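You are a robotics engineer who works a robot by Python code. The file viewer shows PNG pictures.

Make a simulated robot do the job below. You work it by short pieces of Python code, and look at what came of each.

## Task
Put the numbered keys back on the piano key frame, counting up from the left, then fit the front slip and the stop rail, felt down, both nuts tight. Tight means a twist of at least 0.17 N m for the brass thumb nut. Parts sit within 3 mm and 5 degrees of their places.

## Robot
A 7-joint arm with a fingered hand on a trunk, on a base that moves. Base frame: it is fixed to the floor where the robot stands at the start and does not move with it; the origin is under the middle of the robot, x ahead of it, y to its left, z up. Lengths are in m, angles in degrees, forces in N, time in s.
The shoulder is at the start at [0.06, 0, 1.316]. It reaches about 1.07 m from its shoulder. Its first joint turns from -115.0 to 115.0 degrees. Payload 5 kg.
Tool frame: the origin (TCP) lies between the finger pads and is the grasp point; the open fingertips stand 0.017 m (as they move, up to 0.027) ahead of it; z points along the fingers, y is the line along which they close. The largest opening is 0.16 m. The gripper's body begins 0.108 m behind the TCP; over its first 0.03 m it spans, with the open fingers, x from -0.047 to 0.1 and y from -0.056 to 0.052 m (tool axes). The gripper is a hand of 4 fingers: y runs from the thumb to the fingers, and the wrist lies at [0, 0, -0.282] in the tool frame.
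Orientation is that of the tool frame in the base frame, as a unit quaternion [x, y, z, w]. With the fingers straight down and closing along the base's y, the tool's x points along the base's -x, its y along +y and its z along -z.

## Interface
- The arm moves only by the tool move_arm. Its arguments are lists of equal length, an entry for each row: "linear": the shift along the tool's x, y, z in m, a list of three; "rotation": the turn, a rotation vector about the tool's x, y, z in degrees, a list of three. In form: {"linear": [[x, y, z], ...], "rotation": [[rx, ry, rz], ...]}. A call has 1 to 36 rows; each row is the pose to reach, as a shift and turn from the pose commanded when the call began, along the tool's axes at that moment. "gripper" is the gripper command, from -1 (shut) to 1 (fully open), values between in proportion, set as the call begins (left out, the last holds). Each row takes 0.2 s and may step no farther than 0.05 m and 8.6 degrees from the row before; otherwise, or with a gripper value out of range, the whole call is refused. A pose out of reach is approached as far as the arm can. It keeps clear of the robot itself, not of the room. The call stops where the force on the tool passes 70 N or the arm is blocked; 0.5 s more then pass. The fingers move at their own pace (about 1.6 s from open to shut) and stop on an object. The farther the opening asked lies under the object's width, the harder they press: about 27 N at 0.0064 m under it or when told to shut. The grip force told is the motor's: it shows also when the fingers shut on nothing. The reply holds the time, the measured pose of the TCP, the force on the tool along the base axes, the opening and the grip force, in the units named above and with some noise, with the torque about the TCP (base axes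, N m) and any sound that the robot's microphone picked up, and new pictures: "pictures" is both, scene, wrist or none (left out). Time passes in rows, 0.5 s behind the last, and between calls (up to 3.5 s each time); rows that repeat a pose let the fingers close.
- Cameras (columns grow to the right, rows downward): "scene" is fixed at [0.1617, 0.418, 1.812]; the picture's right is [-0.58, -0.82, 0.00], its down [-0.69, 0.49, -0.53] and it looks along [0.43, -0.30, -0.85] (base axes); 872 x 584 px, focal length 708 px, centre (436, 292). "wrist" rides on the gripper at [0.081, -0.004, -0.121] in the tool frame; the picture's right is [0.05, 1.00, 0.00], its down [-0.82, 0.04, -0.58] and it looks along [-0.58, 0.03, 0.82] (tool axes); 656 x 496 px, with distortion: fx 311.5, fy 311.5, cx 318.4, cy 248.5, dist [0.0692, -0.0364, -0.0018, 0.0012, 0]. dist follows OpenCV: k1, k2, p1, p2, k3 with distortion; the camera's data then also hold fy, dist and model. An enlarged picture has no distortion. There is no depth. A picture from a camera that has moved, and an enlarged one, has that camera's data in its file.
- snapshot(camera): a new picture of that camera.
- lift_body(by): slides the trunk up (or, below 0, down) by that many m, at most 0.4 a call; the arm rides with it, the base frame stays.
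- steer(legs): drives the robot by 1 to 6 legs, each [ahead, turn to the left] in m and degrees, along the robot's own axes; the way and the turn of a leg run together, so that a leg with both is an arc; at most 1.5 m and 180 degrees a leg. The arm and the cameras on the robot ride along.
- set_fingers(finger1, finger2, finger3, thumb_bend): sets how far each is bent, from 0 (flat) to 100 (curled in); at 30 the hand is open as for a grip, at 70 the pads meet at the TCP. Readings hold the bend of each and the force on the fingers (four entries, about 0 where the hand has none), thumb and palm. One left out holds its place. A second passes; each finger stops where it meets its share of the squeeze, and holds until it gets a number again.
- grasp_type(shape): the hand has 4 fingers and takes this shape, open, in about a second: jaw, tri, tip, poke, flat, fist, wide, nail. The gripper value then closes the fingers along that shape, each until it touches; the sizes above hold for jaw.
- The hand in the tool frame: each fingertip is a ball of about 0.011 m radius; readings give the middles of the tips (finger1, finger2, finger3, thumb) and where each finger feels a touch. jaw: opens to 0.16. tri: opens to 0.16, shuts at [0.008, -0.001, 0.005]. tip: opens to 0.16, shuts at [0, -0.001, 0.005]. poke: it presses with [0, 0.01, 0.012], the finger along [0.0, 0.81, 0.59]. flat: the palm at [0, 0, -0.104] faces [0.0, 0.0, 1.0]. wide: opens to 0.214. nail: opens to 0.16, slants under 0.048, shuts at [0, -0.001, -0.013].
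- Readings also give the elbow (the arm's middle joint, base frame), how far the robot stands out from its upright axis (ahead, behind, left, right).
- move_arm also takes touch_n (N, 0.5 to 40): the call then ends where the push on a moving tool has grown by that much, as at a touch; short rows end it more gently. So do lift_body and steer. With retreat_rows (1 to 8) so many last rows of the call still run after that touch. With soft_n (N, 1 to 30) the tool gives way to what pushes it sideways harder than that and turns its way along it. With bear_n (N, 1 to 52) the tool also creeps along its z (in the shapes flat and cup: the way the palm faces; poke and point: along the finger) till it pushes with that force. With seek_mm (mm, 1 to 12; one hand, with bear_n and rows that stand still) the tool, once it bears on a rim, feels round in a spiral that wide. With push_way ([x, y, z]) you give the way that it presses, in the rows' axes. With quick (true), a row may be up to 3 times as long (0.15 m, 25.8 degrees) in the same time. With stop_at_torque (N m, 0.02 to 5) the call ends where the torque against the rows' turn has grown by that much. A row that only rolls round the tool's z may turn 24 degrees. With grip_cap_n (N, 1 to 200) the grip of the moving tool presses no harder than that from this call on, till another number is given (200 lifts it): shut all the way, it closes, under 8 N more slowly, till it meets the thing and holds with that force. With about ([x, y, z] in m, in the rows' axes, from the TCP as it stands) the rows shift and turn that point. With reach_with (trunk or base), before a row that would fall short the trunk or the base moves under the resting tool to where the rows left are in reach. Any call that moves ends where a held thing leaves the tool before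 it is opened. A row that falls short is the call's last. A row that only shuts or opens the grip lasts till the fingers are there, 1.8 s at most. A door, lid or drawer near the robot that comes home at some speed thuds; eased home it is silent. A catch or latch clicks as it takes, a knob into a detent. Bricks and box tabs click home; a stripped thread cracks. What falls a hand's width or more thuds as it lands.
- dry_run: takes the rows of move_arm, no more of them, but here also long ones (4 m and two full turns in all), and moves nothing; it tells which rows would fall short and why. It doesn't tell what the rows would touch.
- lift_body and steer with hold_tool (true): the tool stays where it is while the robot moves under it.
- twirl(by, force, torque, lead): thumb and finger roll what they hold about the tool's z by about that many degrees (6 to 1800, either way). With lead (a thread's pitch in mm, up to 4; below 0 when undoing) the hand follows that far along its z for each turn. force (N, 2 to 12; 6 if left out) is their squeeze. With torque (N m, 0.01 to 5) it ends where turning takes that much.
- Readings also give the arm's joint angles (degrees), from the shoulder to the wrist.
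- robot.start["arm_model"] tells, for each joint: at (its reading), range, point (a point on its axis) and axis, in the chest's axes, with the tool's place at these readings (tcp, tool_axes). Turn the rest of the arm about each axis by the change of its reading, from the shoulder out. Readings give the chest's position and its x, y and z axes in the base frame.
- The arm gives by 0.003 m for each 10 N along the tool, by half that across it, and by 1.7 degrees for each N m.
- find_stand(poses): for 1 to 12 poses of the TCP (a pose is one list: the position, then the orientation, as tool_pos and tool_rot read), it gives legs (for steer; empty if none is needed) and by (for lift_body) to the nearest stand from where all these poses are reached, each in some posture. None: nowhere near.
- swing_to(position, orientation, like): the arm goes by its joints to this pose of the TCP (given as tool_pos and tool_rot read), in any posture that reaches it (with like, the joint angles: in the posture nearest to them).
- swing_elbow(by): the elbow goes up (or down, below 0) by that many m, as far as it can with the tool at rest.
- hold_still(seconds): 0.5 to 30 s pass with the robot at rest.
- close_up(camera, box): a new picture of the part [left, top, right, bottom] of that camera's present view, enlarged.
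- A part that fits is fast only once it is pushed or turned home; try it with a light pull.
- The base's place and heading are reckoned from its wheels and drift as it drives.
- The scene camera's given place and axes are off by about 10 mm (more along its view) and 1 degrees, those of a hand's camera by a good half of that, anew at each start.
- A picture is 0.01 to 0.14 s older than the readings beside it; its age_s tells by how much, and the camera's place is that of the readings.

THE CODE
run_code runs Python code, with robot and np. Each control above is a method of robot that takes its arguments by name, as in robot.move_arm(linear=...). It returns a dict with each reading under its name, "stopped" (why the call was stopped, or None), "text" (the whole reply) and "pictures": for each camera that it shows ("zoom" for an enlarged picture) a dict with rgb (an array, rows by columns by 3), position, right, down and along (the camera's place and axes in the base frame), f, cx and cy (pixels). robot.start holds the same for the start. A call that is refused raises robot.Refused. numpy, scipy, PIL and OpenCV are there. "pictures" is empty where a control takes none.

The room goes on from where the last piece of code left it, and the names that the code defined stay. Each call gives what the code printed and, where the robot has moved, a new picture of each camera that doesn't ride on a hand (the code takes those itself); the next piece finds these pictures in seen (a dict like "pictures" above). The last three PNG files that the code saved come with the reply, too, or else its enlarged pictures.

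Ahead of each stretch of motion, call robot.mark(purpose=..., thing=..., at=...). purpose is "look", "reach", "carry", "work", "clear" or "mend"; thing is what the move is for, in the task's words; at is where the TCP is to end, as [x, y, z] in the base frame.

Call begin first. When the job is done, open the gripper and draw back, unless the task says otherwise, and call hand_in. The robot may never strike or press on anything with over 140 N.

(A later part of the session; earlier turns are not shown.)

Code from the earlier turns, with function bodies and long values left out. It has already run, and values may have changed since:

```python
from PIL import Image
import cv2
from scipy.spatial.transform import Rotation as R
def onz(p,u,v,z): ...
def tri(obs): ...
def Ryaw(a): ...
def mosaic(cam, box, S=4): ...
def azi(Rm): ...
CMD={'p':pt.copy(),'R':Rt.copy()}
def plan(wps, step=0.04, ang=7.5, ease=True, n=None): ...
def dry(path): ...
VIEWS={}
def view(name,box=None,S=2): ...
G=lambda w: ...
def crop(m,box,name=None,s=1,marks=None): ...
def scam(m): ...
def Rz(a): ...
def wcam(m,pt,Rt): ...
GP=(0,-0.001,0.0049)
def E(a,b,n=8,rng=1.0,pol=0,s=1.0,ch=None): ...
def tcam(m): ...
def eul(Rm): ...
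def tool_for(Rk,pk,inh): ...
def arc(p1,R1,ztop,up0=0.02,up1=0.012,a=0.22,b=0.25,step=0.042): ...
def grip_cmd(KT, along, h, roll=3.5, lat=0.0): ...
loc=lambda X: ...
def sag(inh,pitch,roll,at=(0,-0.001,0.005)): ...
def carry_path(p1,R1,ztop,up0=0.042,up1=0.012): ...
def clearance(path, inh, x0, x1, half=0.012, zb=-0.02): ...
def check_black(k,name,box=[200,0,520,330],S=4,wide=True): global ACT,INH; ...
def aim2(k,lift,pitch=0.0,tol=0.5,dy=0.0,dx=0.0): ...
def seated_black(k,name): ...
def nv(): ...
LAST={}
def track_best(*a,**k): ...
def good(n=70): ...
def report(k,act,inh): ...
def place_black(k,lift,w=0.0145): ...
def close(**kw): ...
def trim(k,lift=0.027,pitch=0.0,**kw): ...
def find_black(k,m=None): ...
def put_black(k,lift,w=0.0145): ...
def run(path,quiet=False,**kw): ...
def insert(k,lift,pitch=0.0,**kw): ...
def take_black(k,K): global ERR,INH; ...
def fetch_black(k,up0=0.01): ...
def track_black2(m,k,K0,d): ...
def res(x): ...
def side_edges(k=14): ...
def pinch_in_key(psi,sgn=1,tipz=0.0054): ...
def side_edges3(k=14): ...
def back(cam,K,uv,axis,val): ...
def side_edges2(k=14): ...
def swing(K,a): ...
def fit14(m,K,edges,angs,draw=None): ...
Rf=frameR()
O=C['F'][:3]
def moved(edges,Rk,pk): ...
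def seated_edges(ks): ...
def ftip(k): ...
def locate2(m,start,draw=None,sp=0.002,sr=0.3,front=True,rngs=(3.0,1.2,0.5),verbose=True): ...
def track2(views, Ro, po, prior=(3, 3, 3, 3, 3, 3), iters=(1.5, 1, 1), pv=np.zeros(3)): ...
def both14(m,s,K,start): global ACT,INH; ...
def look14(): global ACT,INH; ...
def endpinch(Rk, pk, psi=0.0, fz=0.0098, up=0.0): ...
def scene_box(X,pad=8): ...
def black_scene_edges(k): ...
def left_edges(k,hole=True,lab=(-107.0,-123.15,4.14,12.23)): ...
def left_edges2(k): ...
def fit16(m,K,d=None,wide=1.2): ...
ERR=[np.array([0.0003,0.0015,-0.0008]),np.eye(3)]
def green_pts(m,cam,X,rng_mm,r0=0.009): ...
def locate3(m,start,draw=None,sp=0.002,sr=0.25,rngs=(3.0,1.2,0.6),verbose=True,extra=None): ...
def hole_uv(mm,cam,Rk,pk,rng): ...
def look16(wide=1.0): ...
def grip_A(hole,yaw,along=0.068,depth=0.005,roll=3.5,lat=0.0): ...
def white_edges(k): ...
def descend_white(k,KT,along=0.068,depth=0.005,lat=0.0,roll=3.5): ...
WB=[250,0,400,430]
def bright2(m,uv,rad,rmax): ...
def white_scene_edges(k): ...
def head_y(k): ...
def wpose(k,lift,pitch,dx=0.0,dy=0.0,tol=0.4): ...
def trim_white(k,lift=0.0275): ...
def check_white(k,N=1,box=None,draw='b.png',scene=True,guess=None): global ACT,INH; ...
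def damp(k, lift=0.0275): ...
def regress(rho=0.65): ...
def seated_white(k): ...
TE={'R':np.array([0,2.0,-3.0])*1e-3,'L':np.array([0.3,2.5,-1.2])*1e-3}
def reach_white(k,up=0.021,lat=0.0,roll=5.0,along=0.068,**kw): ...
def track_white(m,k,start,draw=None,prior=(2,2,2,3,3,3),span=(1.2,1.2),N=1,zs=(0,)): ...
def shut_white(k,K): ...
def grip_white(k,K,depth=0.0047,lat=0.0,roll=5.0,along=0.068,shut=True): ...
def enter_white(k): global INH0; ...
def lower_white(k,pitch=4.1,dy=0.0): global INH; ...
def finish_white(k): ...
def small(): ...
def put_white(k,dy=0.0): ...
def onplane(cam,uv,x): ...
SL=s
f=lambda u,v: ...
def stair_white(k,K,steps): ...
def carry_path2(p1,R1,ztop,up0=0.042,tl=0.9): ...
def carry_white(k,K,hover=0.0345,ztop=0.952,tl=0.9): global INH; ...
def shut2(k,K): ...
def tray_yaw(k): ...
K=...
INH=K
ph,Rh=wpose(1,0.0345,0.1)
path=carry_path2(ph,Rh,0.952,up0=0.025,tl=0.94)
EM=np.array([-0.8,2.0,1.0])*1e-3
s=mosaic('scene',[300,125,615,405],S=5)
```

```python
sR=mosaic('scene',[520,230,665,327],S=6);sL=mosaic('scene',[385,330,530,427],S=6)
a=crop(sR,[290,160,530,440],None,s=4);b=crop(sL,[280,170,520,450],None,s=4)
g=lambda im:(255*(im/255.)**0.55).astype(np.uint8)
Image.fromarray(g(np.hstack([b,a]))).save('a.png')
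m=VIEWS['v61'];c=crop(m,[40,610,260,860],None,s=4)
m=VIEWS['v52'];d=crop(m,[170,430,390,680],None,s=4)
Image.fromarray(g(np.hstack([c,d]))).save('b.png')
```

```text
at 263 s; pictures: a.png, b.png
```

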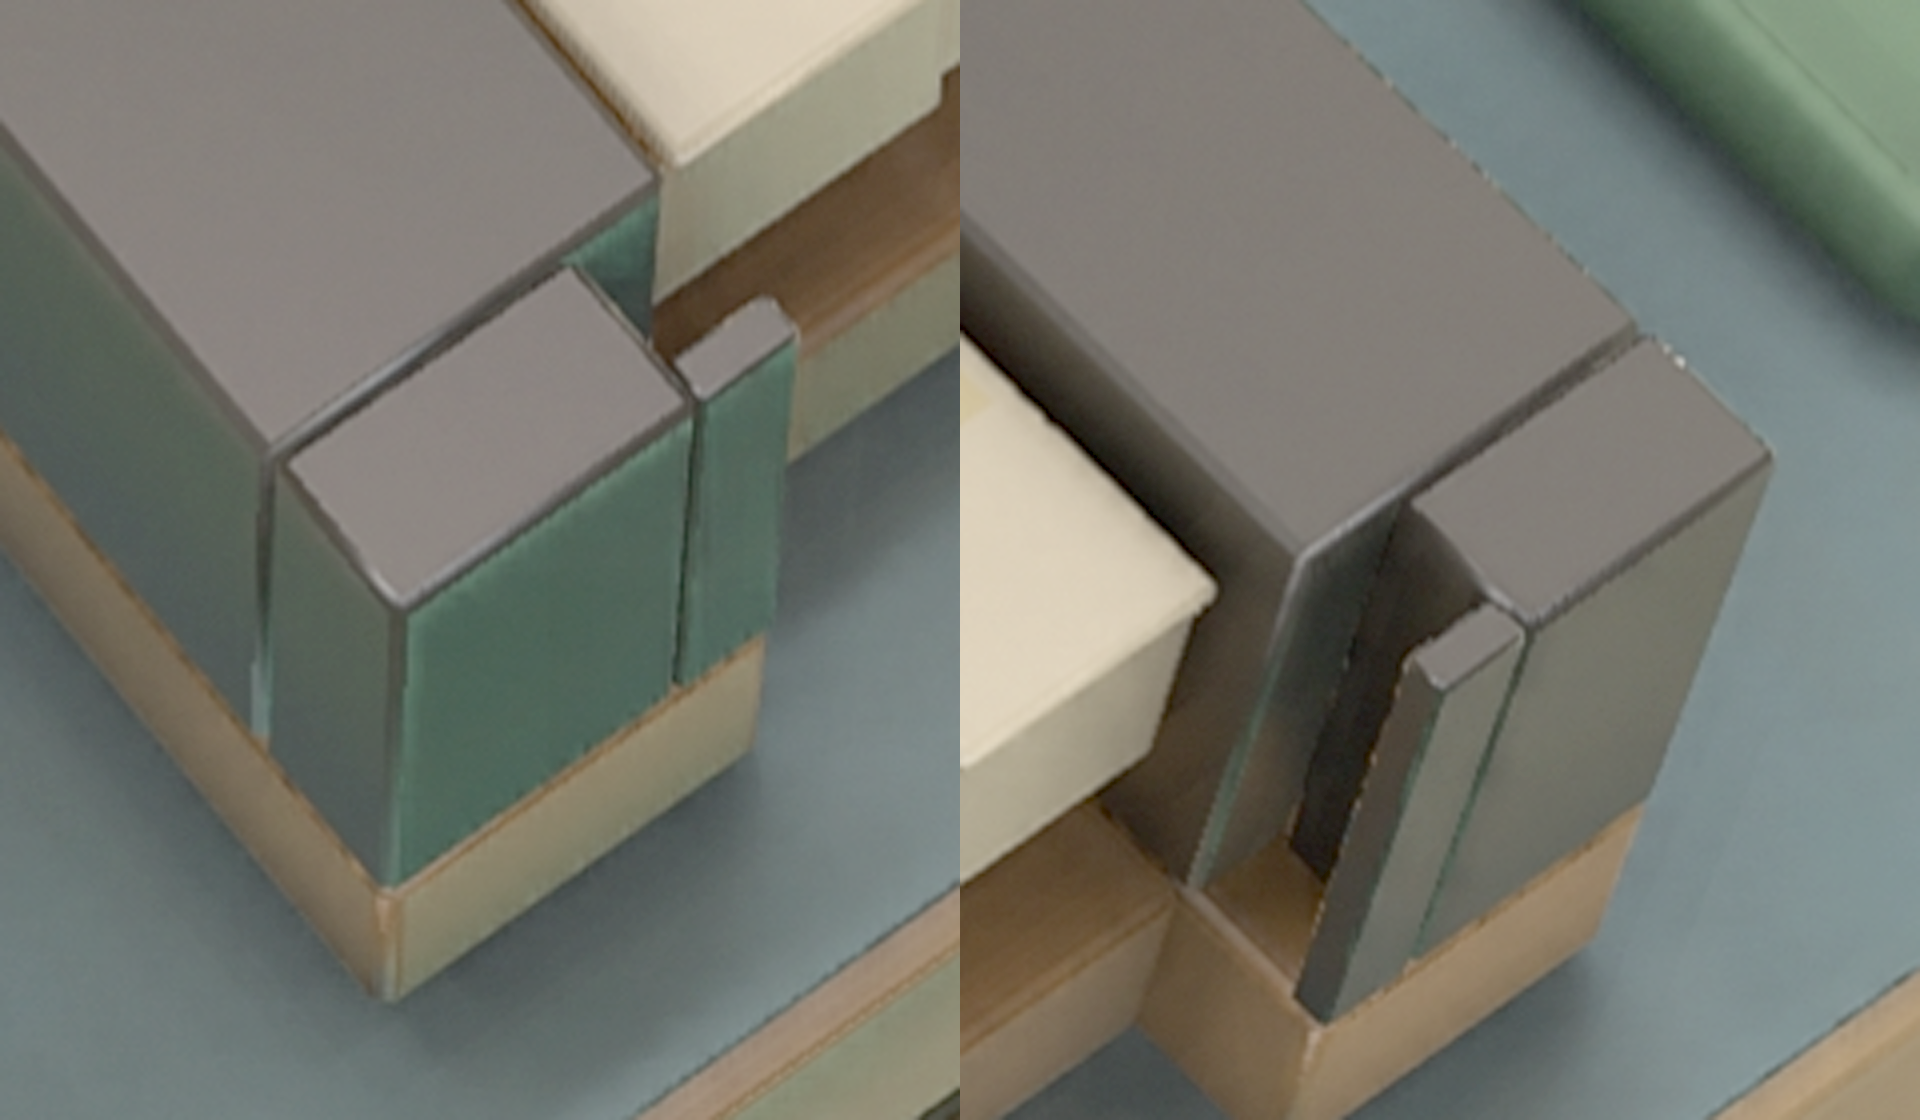

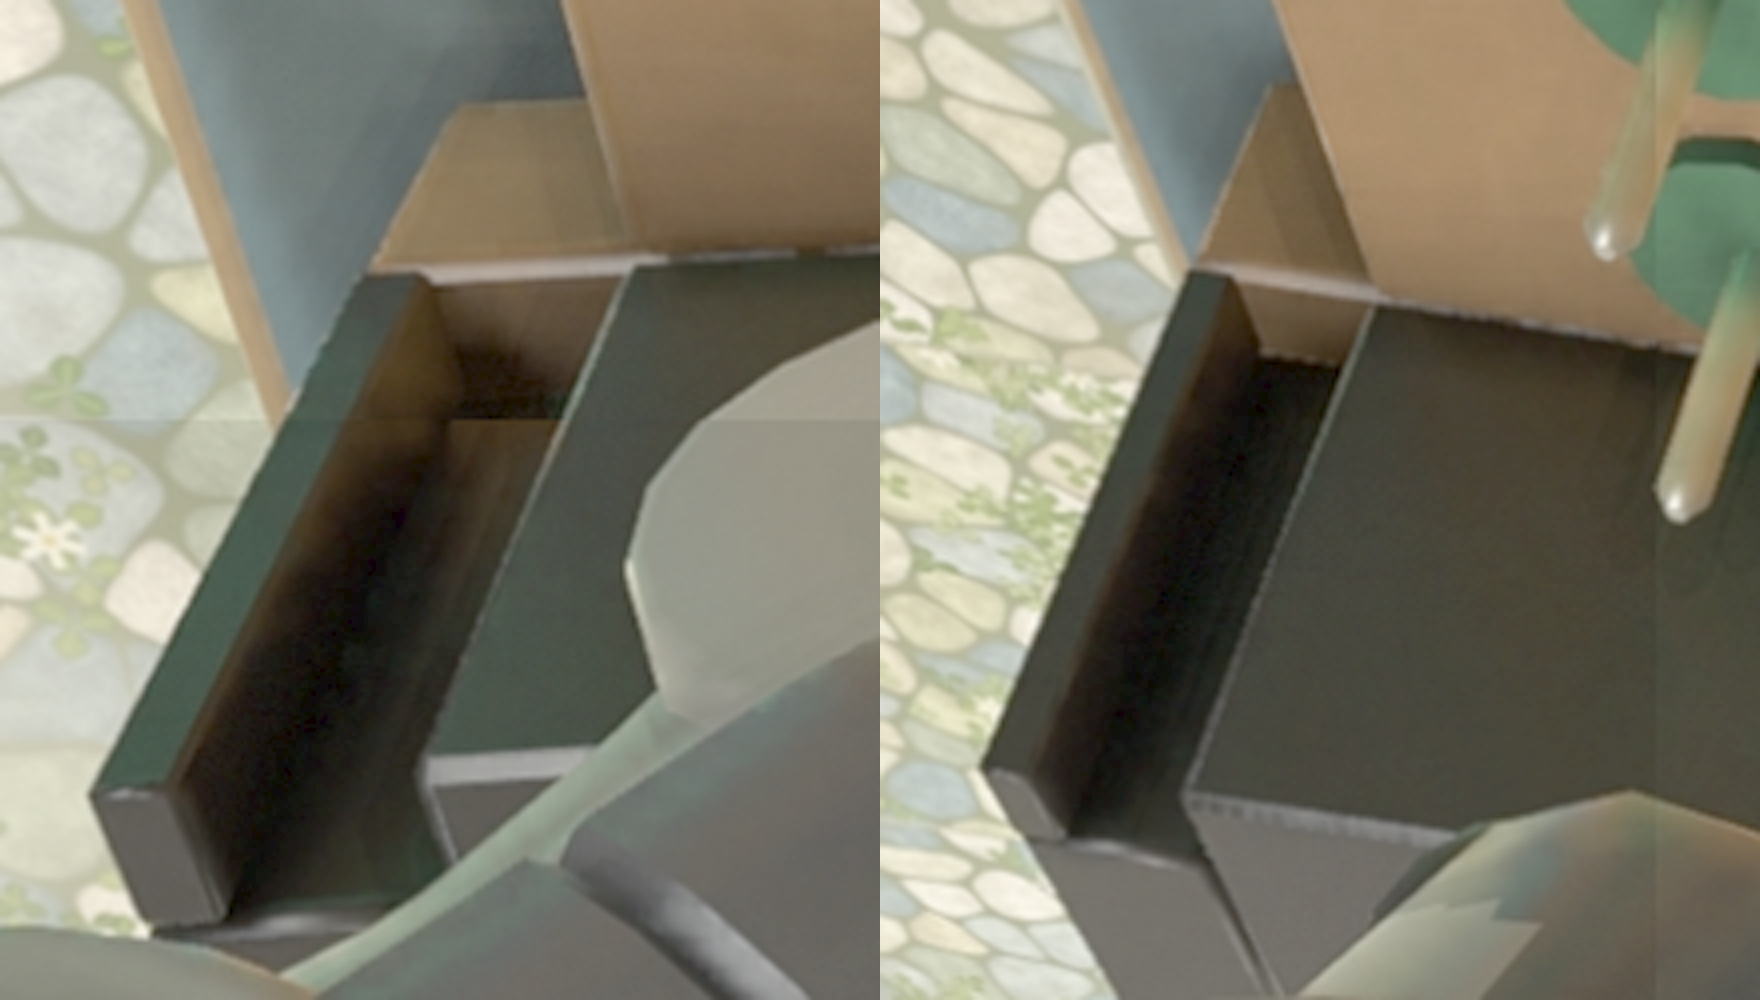

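```python
def fp(cam,uv,z): return loc(onz(cam,uv[0],uv[1],O[2]+z*1e-3))
cR,cL=scam(sR),scam(sL)
uR=lambda u,v:(290+(u-960+0.5)/4-0.5,160+(v+0.5)/4-0.5);uL=lambda u,v:(280+(u+0.5)/4-0.5,170+(v+0.5)/4-0.5)
for z in (26.5,):
    for nm,uv in (('cheek',(1298,562)),('endwall',(1415,505)),('lip back',(1408,658)),('lip front',(1441,688)),('block front',(1528,628)),('outer',(1774,455))): print('R',nm,fp(cR,uR(*uv),z))
    for nm,uv in (('cheek',(658,178)),('endwall',(572,266)),('lip back',(768,297)),('lip front',(798,333)),('block front',(698,402)),('outer',(400,608))): print('L',nm,fp(cL,uL(*uv),z))
for z in (-14,-15.5):
    for nm,uv in (('cheek',(1190,890)),('endwall',(1292,840)),('lip back',(1295,997)),('lip front',(1330,1022))): print('R floor',nm,fp(cR,uR(*uv),z))
    for nm,uv in (('lip front',(765,632)),('block',(678,686)),('outer',(390,892))): print('L floor',nm,fp(cL,uL(*uv),z))
m=VIEWS['v61'];wc=wcam(m,m['cmd'][0]+np.array([0.91,0.49,-2.7])*1e-3,R.from_euler('xyz',[0.04,0.46,-0.44],degrees=True).as_matrix()@m['cmd'][1])
uW=lambda u,v:(40+(u+0.5)/4-0.5,610+(v+0.5)/4-0.5)
for nm,a,b in (('cheek top',(422,770),(1298,562)),('lip back top',(175,788),(1408,658)),('lip front top',(92,795),(1441,688)),('lip back bot',(420,272),(1295,997)),('lip front bot',(362,274),(1330,1022)),('cheek bot',(630,266),(1190,890))):
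    X,e=tri([(wc,*uW(*a)),(cR,*uR(*b))]);print(nm,loc(X),e)
```

```text
R cheek [-176.1 -120.1   26.5]
R endwall [-177.5 -129.1   26.5]
R lip back [-185.6 -120.7   26.5]
R lip front [-188.5 -120.9   26.5]
R block front [-188.6 -128.4   26.5]
R outer [-188.6 -150.    26.5]
L cheek [-175.9  119.9   26.5]
L endwall [-177.3  127.5   26.5]
L lip back [-185.9  119.5   26.5]
L lip front [-188.8  119.5   26.5]
L block front [-188.7  126.9   26.5]
L outer [-188.5  149.    26.5]
R floor cheek [-176.2 -120.3  -14. ]
R floor endwall [-177.4 -128.3  -14. ]
R floor lip back [-186.3 -120.2  -14. ]
R floor lip front [-189.1 -120.7  -14. ]
L floor lip front [-189.4  120.6  -14. ]
L floor block [-189.   127.1  -14. ]
L floor outer [-189.1  149.3  -14. ]
R floor cheek [-175.7 -121.2  -15.5]
R floor endwall [-176.9 -129.2  -15.5]
R floor lip back [-185.8 -121.   -15.5]
R floor lip front [-188.6 -121.5  -15.5]
L floor lip front [-188.9  120.2  -15.5]
L floor block [-188.5  126.6  -15.5]
L floor outer [-188.6  148.8  -15.5]
cheek top [-176.5 -119.9   28. ] [np.float64(0.56), np.float64(0.56)]
lip back top [-186.1 -120.2   28.1] [np.float64(0.33), np.float64(0.33)]
lip front top [-189.1 -120.    28.5] [np.float64(0.29), np.float64(0.29)]
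lip back bot [-186.6 -119.9  -13.1] [np.float64(0.22), np.float64(0.22)]
lip front bot [-189.4 -120.2  -13.2] [np.float64(0.02), np.float64(0.02)]
cheek bot [-176.6 -119.9  -12.7] [np.float64(0.25), np.float64(0.25)]
at 263 s; pictures: none, as the robot has not moved
```

```python
SLN,SLT,SLH=125.5,3.05,30.0
def slip_scene():
    L_,T,H=SLN,SLT,SLH
    return [E((-L_,T,-0.3),(L_,T,-0.3),30,0.7,0,1),E((-L_,-T,-0.5),(L_,-T,-0.5),20,0.6,0,3),E((L_,T,-0.3),(L_,-T,-0.3),4,0.9,0,1),E((L_,-T,-1),(L_,-T,-H),6,0.9,0,1.5),
            E((-L_,T,-1),(-L_,T,-H),8,0.9,0,1),E((-L_,T,-H),(-L_,-T,-H),4,0.9,0,1.5),E((-L_,T,-0.5),(-L_,-T,-0.5),4,0.8,0,3),E((-L_,-T,-H),(L_,-T,-H),16,0.8,0,3)]
s=mosaic('scene',[615,150,760,250],S=6);ds=s['rgb'].copy()
Rk,pk,inf=track2([(s,scam(s),slip_scene(),0.1,ds)],Rz(-90.2),np.array([0.5378,-0.3926,0.8552]),prior=(1,0.1,1,2,2,0.1),iters=(3,2,1.2));print(inf,pk,eul(Rk))
Image.fromarray(cv2.resize(ds,None,fx=1.6,fy=1.6,interpolation=cv2.INTER_CUBIC)).save('b.png');SLIP=(Rk,pk)
TE['R']=np.array([-1.2,0.8,-1.0])*1e-3
p1,R1=grip_A(pk,eul(Rk)[2],along=0,depth=0.005,roll=5.5);p1=p1+[0,0,0.023]-TE['R']
path=arc(p1,R1,0.935,up0=0.02);dry(path)
for p,Rm in path: print(loc(p),round(azi(Rm)))
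```

```text
{'inl': 0.9811320754716981, 'n': 53, 'per': [(52, 53)], 'sd': array([0.2 , 0.11, 0.05, 0.18, 0.05, 0.1 ]), 'd': array([-0.27, -0.05,  0.03,  0.11,  1.57,  0.  ])} [ 0.5394 -0.3927  0.8552] [ -0.2735  -0.045  -90.1745]
19 every row is in reach
fingertips at the last pose, as now bent (base frame): [[0.558, -0.363, 0.876], [0.559, -0.393, 0.877], [0.558, -0.423, 0.877], [0.519, -0.393, 0.876]]
[ 66.  110.3  58.9] -179
[57.9 91.1 70. ] 177
[40.5 49.4 76.9] 173
[22.4  6.4 79.7] 169
[  9.2 -25.1  79.9] 163
[ -3.  -54.4  79.9] 157
[-14.8 -82.4  79.9] 150
[ -26.1 -109.5   79.9] 143
[ -37.3 -136.2   79.9] 136
[ -48.4 -162.7   79.9] 130
[ -59.7 -189.6   79.9] 123
[ -71.2 -217.2   79.9] 116
[ -83.3 -245.9   79.9] 109
[ -96.  -276.3   79.8] 103
[-112.8 -316.3   75.4] 99
[-130.9 -359.5   64.9] 96
[-144.2 -391.3   49.3] 92
[-147.4 -399.    35.6] 90
[-147.4 -399.    24. ] 90
at 263 s; pictures: scene, b.png
```

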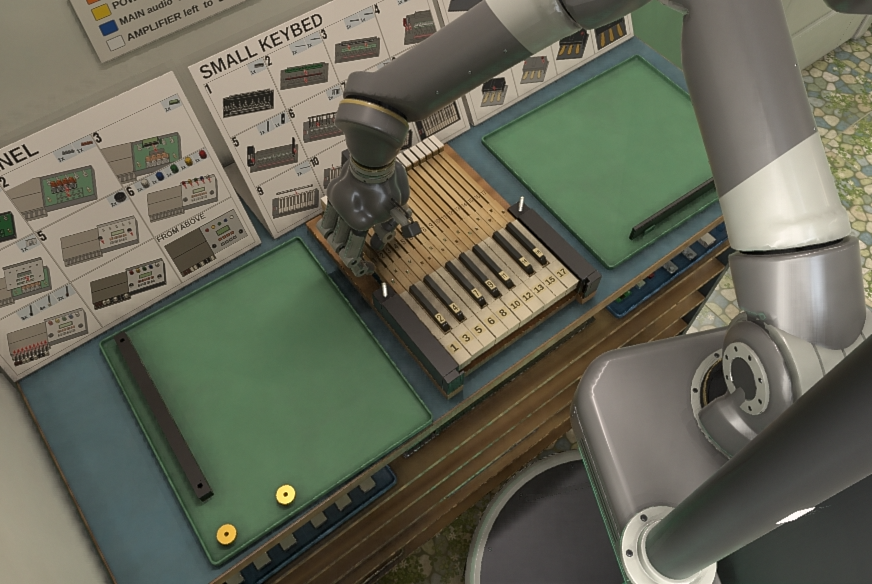

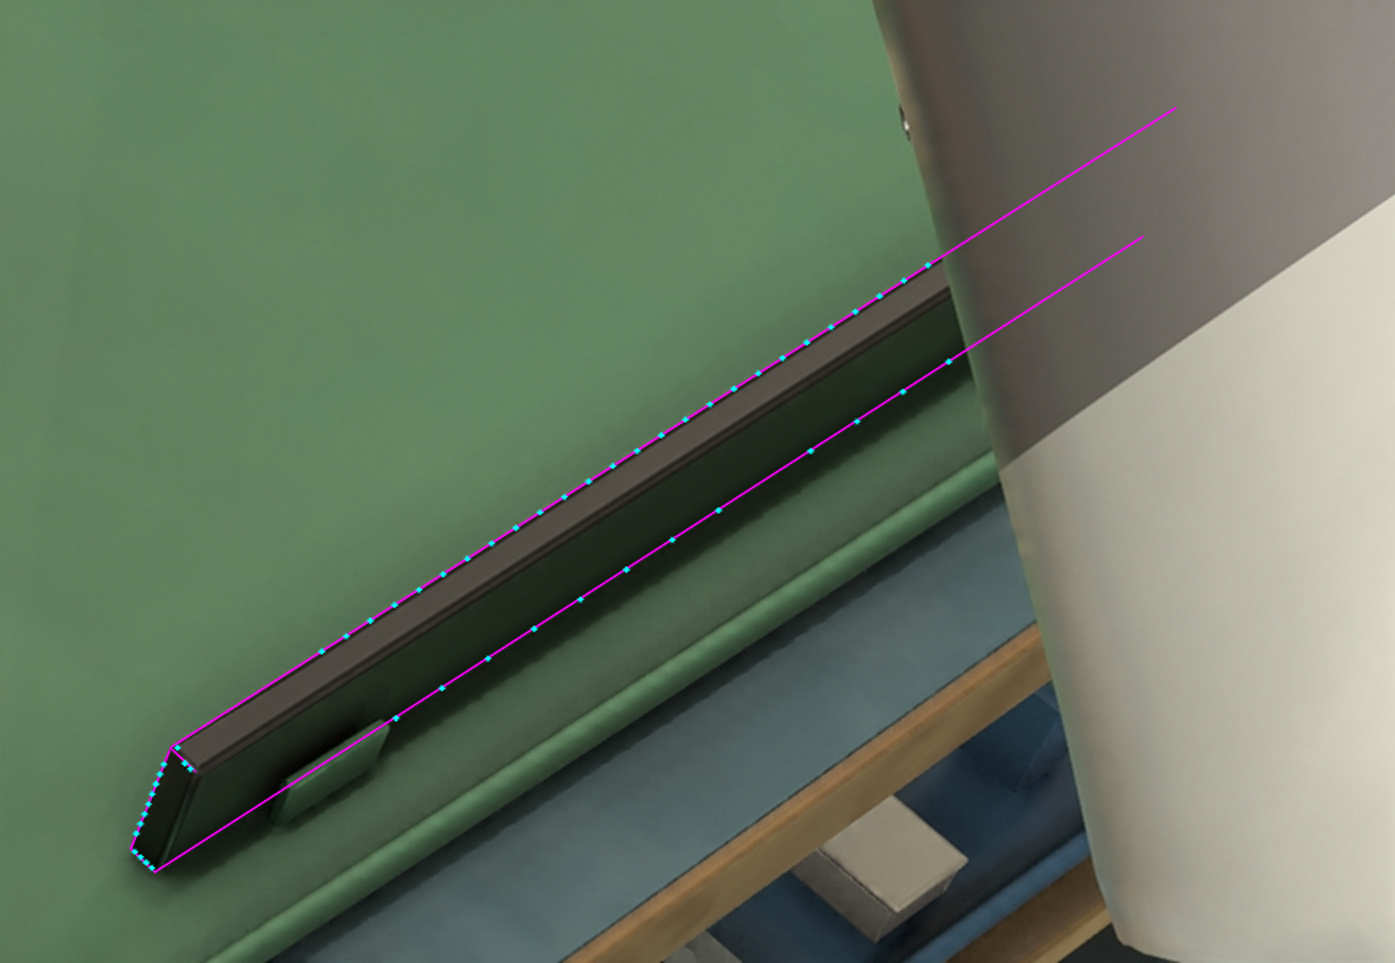

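```python
for SLN in (125.0,125.5,126.0):
    R2,p2,inf=track2([(SL,scam(SL),slip_scene(),0.1,None)],Rz(-90.2),np.array([0.5378,-0.3926,0.8552]),prior=(1,0.1,1,2,2,0.1),iters=(3,2,1.2));print(SLN,inf['per'],p2,eul(R2))
SLN=125.5
path=arc(p1,R1,0.942,up0=0.02)
robot.mark(purpose='reach',thing='front slip',at=[float(x) for x in p1-[0,0,0.023]])
r=run(path,gripper=G(0.014))
m=view(nv(),[250,0,400,430],S=4);Image.fromarray(m['rgb']).save('a.png')
s=mosaic('scene',[615,150,760,250],S=6);Image.fromarray(s['rgb']).save('b.png');small()
```

```text
125.0 [(61, 62)] [ 0.5384 -0.3928  0.8552] [ -0.5375  -0.4253 -90.3631]
125.5 [(62, 64)] [ 0.5384 -0.393   0.8552] [ -0.5039  -0.0994 -90.2522]
126.0 [(65, 65)] [ 0.5385 -0.3931  0.8552] [ -0.5268   0.1795 -90.139 ]
t 266.8 cmd [ 0.5411 -0.3935  0.8792] 89.83 rows 19 pos [0.5395, -0.3921, 0.8801] F [0.6, 0.3, 0.3] T [0.0, 0.0, 0.01] w 0.0132 ff [0.0, 0.1, 0.0, 0.0, 0.1, 0.0] J7 -26.8 {}
v144 cam-derived tool [ 0.539  -0.3922  0.8796] diff mm [-2.088   1.3449  0.4672] rot diff [-0.1468  0.2015 -0.0793] (1719, 662, 3) 1265.0
at 267 s; pictures: scene, all.png
```

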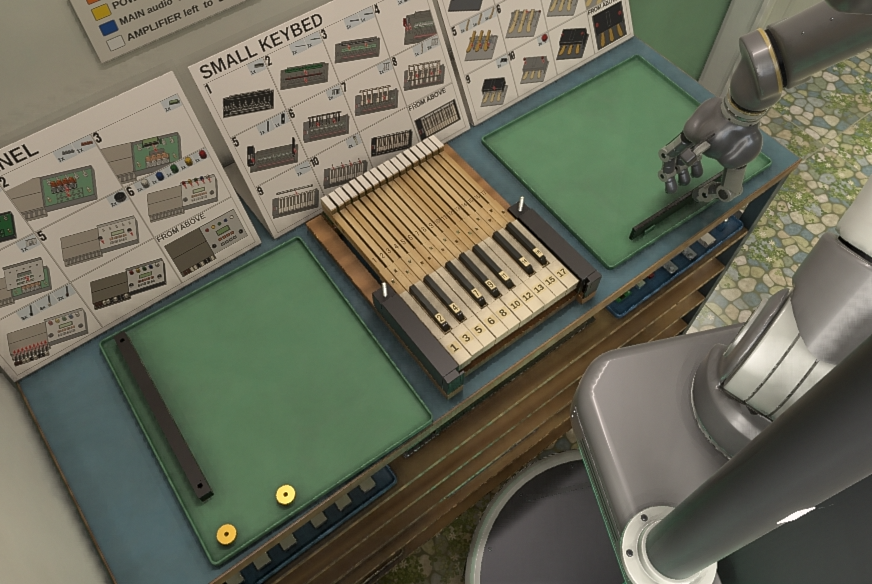

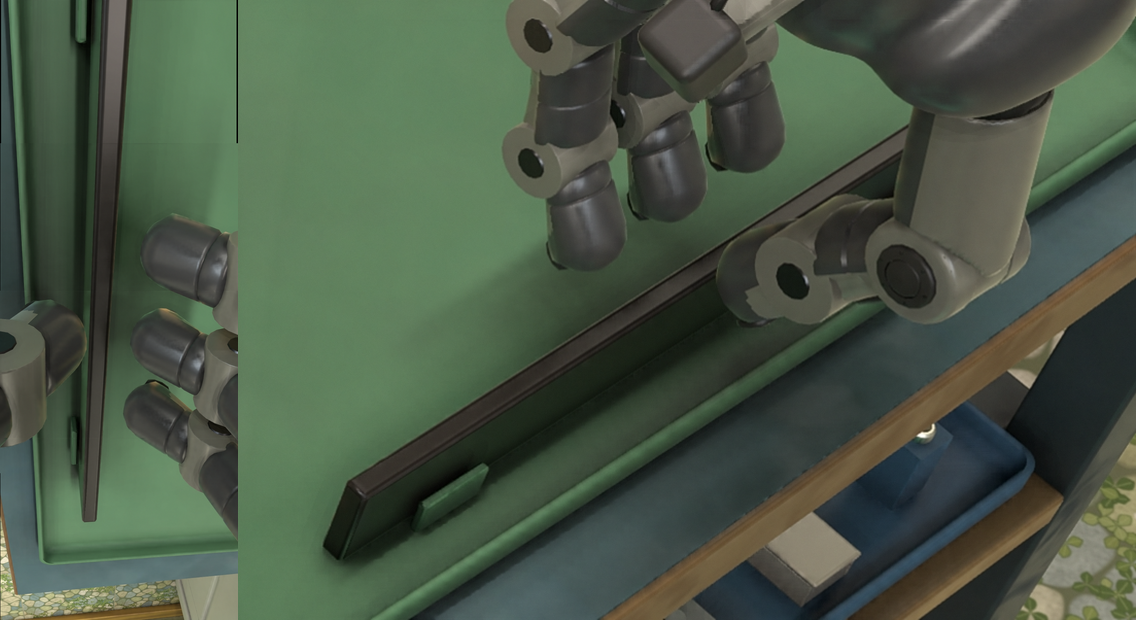

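```python
SLN=125.7
def slip_wrist():
    L_,T,H=SLN,SLT,SLH
    return [E((-95,T,-0.3),(-40,T,-0.3),12,0.8,0,1),E((55,T,-0.3),(L_,T,-0.3),10,0.8,0,1),E((L_,T,-0.3),(L_,-T,-0.3),5,1.0,0,1),
            E((-75,-T,-H),(-20,-T,-H),12,0.6,0,2),E((95,-T,-H),(L_,-T,-H),5,0.6,0,2),E((-95,-T+0.7,0),(-25,-T+0.7,0),12,0.45,0,3)]
def fit_slip(m,K,d=None,prior=(1,0.1,1,1,3,0.3),ys=(-2,-1,0,1,2)):
    Rb,pb,inf=track_best(m,tcam(m),slip_wrist(),*K,[(0,y,0) for y in ys],prior=prior,draw=d,iters=(2,1.3,1))
    g=Rb.T@(GP-pb)*1e3;print('slip in tool',(pb*1e3).round(2),eul(Ryaw(180).T@Rb).round(2),inf,'grip point',g.round(2));LAST['g']=g;return Rb,pb
pt=np.array([0.5393,-0.3921,0.8799]);d=m['rgb'].copy()
K=fit_slip(m,(CMD['R'].T@SLIP[0],CMD['R'].T@(SLIP[1]-pt)),d)
Image.fromarray(np.hstack([d[:860,150:450],d[859:1719,150:450]])).save('w.png')
```

```text
slip in tool [ 0.49 -3.32 24.64] [-5.27 -0.08  0.23] {'inl': 0.9807692307692307, 'n': 52, 'sd': array([0.08, 0.11, 0.02, 0.49, 0.04, 0.28]), 'd': array([-0.  , -0.04, -0.01, -0.09,  0.  , -0.03])} grip point [ 0.52  0.5  19.87]
at 267 s; pictures: w.png
```

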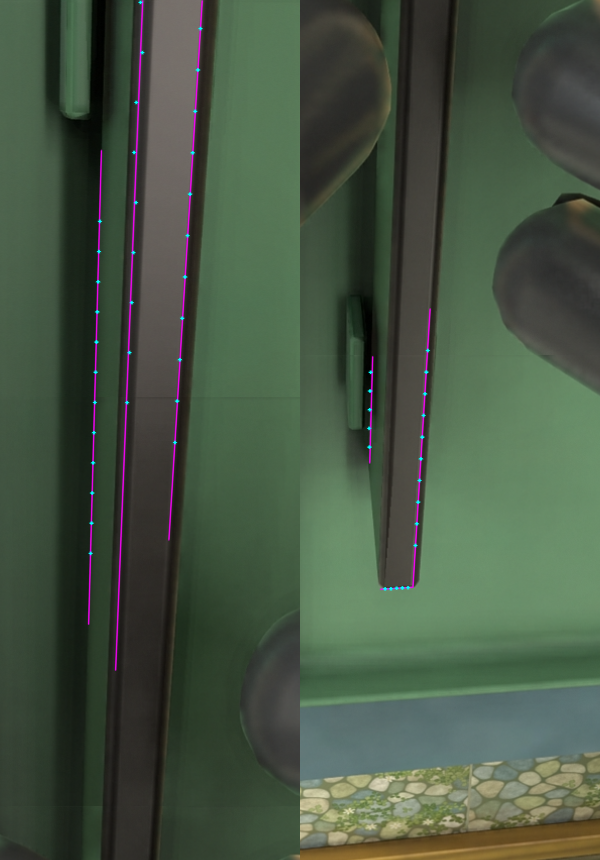

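```python
def slip_wrist():
    L_,T,H=SLN,SLT,SLH;F_=2.2
    return [E((-95,F_,0),(-35,F_,0),12,0.6,1,1),E((-35,-F_,0),(-95,-F_,0),12,0.6,1,1),E((L_,-F_,0),(55,-F_,0),8,0.5,1,2),E((55,F_,0),(L_,F_,0),8,0.5,1,2),E((L_,T,-0.5),(L_,-T,-0.5),5,1.0,0,1),
            E((-75,-T,-H),(-20,-T,-H),12,0.6,0,2)]
d=m['rgb'].copy();K=fit_slip(m,(CMD['R'].T@SLIP[0],CMD['R'].T@(SLIP[1]-pt)),d)
Image.fromarray(np.hstack([d[:860,150:450],d[859:1719,150:450]])).save('w.png')
assert abs(LAST['g'][1]+0.3)<0.7
K,r=descend_white(0,K,along=0,depth=0.0056,roll=5.5)
m=view(nv(),[250,0,400,430],S=4);d=m['rgb'].copy();K=fit_slip(m,K,d,prior=(1,0.1,1,1,3,1))
assert r['stopped'] is None and abs(LAST['g'][1])<2.5
r=close();print(r['fingertips'],r['touch'])
m=view(nv(),[250,0,400,430],S=4);d=m['rgb'].copy();K=fit_slip(m,K,d,prior=(2,0.2,1,1,3,0.5))
Image.fromarray(np.hstack([d[:860,150:500],d[859:1719,150:500]])).save('w2.png')
```

```text
slip in tool [ 0.43 -2.57 24.43] [-6.71 -0.03  0.2 ] {'inl': 1.0, 'n': 53, 'sd': array([0.08, 0.1 , 0.03, 0.49, 0.06, 0.28]), 'd': array([-0.01, -0.01,  0.01, -0.17, -0.  ,  0.09])} grip point [ 0.45 -0.72 19.58]
shift [  0.3068   0.4343 -25.1866]
t 268.2 cmd [ 0.5414 -0.3931  0.854 ] 90.02 rows 3 pos [0.5399, -0.3922, 0.8553] F [0.1, -0.5, 0.6] T [0.01, -0.02, 0.05] w 0.0132 ff [0.0, 0.1, 0.1, 0.0, 0.1, 0.0] J7 -24.1 {}
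v145 cam-derived tool [ 0.5387 -0.3924  0.8542] diff mm [-2.6623  0.7237  0.2407] rot diff [-0.196   0.1319 -0.2171] (1719, 662, 3) 1265.0
slip in tool [ 0.92 -0.94 -0.91] [-6.59 -0.09  0.11] {'inl': 0.9814814814814815, 'n': 54, 'sd': array([0.09, 0.1 , 0.03, 0.79, 0.08, 0.43]), 'd': array([ 0.01, -0.03, -0.01, -0.35, -0.02,  0.13])} grip point [ 0.91  0.61 -5.78]
t 269.6 cmd [ 0.5414 -0.3931  0.854 ] 90.02 rows 2 pos [0.5398, -0.3922, 0.8552] F [-0.2, 0.5, 1.4] T [-0.01, -0.01, -0.01] w 0.0036 ff [7.8, 7.9, 7.9, 0.0, 23.5, 0.1] J7 -24.0 {'mean force': [0.21, -0.07, 0.39]}
[[0.0296, 0.0114, 0.0065], [0.0003, 0.0106, 0.0058], [-0.0302, 0.0112, 0.0057], [-0.0004, -0.0137, 0.0041]] [[0.0303, 0.0024, 0.0054], [0.0002, 0.003, 0.005], [-0.0305, 0.0028, 0.0058], [0.0006, -0.0051, 0.0052]]
v146 cam-derived tool [ 0.5386 -0.3924  0.8541] diff mm [-2.7993  0.635   0.1087] rot diff [-0.2383  0.1021 -0.2167] (1719, 662, 3) 1265.0
slip in tool [ 1.66 -1.01 -1.57] [-7.53 -0.26 -0.11] {'inl': 0.9807692307692307, 'n': 52, 'sd': array([0.09, 0.17, 0.04, 0.84, 0.08, 0.37]), 'd': array([ 0.02, -0.05, -0.01, -0.52, -0.04,  0.19])} grip point [ 1.63  0.86 -6.42]
at 270 s; pictures: scene, w.png, w2.png
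```

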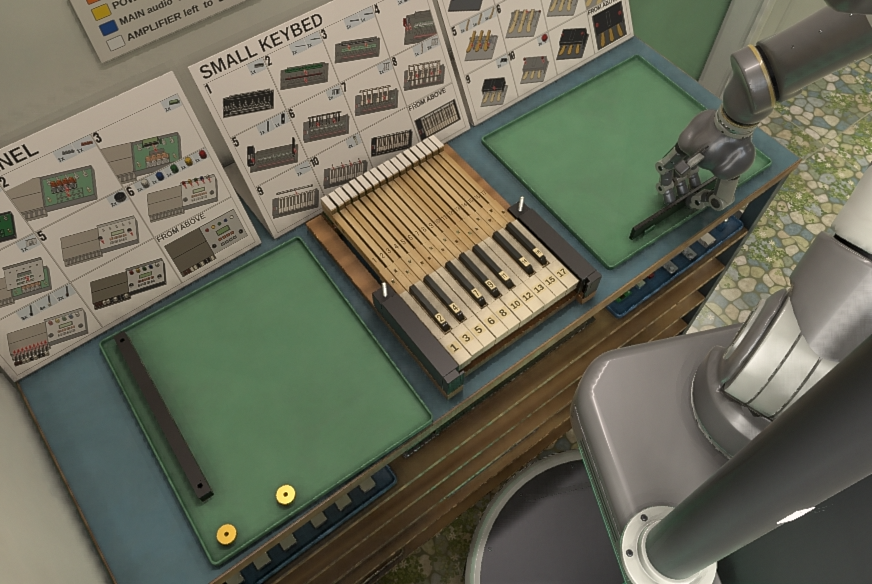

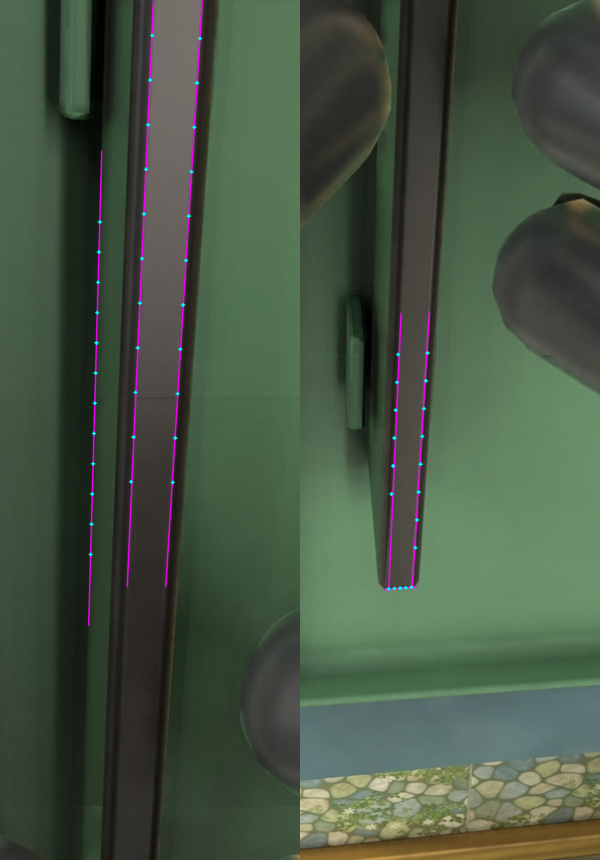

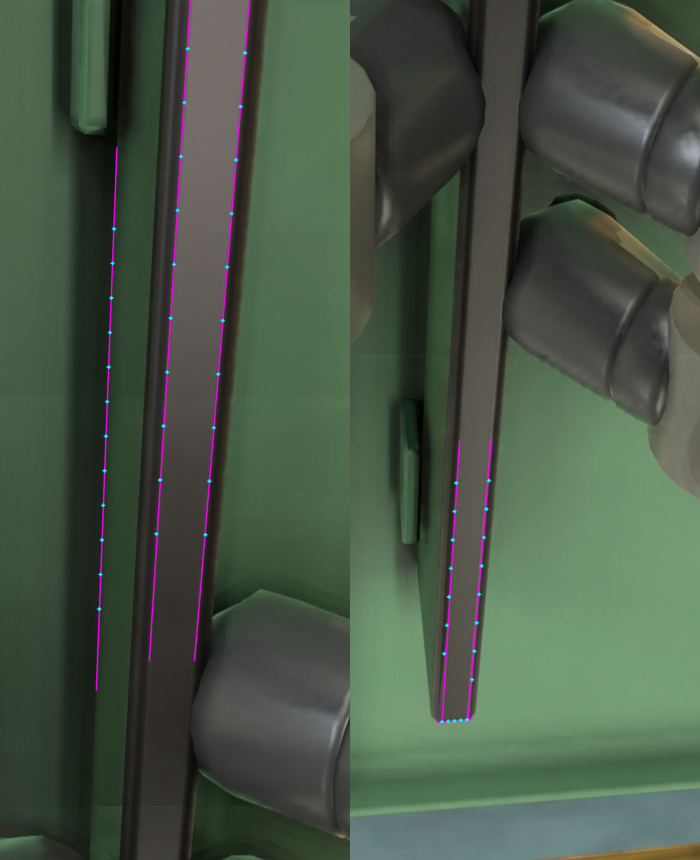

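```python
import inspect
from PIL import Image
r=robot.snapshot(camera='scene')
Image.fromarray(r['pictures']['scene']['rgb']).resize((1308,876),Image.LANCZOS).save('a.png')
r=robot.snapshot(camera='wrist')
Image.fromarray(r['pictures']['wrist']['rgb']).resize((984,744),Image.LANCZOS).save('b.png')
print(r['text'][:1500])
```

```text
taken
at 270 s; pictures: a.png, b.png
```

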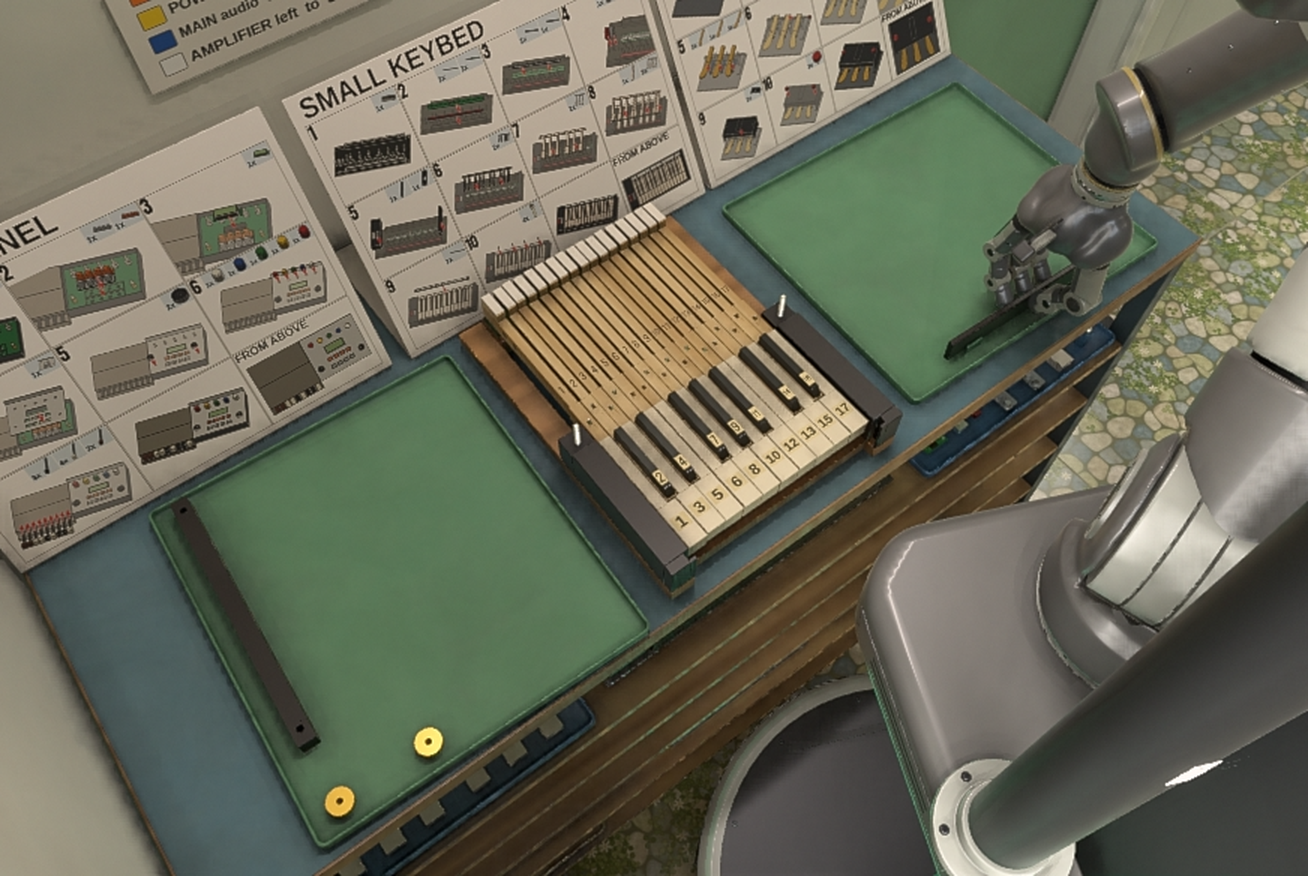

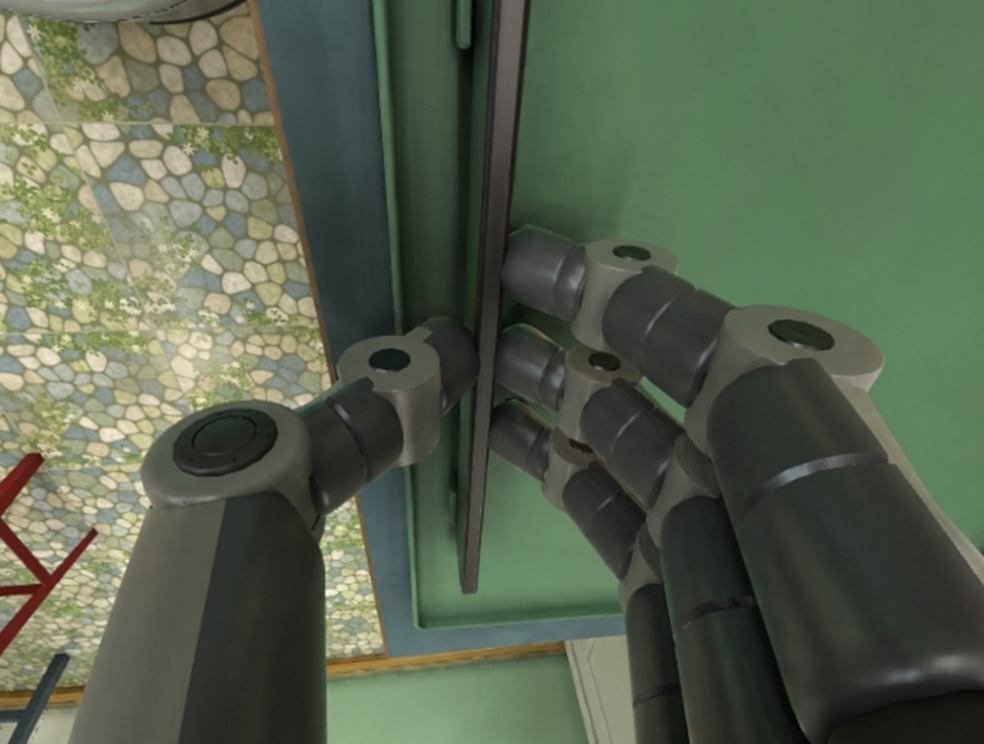

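```python
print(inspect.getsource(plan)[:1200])
Rs_t=Rz(1.66-90); ps_t=O+Rf@np.array([-0.1814,0,0.0165])
Kt=sag(K,0,0)
pT,RT=tool_for(Rs_t,ps_t,K);print(pT,azi(RT))
robot.mark(purpose='carry',thing='front slip',at=[float(v) for v in pT+[0,0,0.022]])
p0=CMD['p'].copy();R0=CMD['R'].copy()
r=run([(p0+[0,0,d],R0) for d in (0.003,0.008,0.016,0.026)],pictures='none')
m=view(nv(),None,2);d=m['rgb'].copy();K1=fit_slip(m,K,d);Image.fromarray(d).save('a.png')
print(r['fingertips'])
```

```text
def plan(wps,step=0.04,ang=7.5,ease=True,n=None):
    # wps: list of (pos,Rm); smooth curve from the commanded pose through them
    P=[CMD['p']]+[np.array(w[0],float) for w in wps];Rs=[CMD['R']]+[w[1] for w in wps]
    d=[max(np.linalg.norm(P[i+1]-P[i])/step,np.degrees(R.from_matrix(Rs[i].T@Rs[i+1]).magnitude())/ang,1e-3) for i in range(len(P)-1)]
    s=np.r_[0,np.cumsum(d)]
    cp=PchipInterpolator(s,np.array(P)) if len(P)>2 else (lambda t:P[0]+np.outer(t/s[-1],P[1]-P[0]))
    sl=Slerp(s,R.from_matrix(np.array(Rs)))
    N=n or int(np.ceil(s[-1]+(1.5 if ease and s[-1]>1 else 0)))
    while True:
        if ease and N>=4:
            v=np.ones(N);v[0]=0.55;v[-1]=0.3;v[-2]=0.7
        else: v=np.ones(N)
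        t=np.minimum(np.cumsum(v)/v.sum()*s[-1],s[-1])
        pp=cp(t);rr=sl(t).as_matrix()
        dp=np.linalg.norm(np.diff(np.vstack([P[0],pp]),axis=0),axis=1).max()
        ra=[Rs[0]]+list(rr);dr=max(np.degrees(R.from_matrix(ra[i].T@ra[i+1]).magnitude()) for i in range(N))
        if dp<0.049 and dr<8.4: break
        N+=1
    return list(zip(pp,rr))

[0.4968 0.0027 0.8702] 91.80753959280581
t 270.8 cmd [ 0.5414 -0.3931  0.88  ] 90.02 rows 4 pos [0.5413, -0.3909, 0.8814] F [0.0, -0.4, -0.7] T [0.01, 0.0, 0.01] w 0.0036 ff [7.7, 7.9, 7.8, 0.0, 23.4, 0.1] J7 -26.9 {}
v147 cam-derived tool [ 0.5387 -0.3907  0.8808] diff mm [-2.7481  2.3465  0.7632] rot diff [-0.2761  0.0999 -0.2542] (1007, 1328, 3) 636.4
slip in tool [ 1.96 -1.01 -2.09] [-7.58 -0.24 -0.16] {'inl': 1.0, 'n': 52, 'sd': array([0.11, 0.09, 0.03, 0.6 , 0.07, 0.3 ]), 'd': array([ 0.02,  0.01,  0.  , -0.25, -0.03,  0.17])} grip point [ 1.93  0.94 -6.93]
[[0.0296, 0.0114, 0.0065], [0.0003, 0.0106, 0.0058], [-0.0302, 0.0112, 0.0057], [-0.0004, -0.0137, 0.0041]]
at 271 s; pictures: scene, a.png
```

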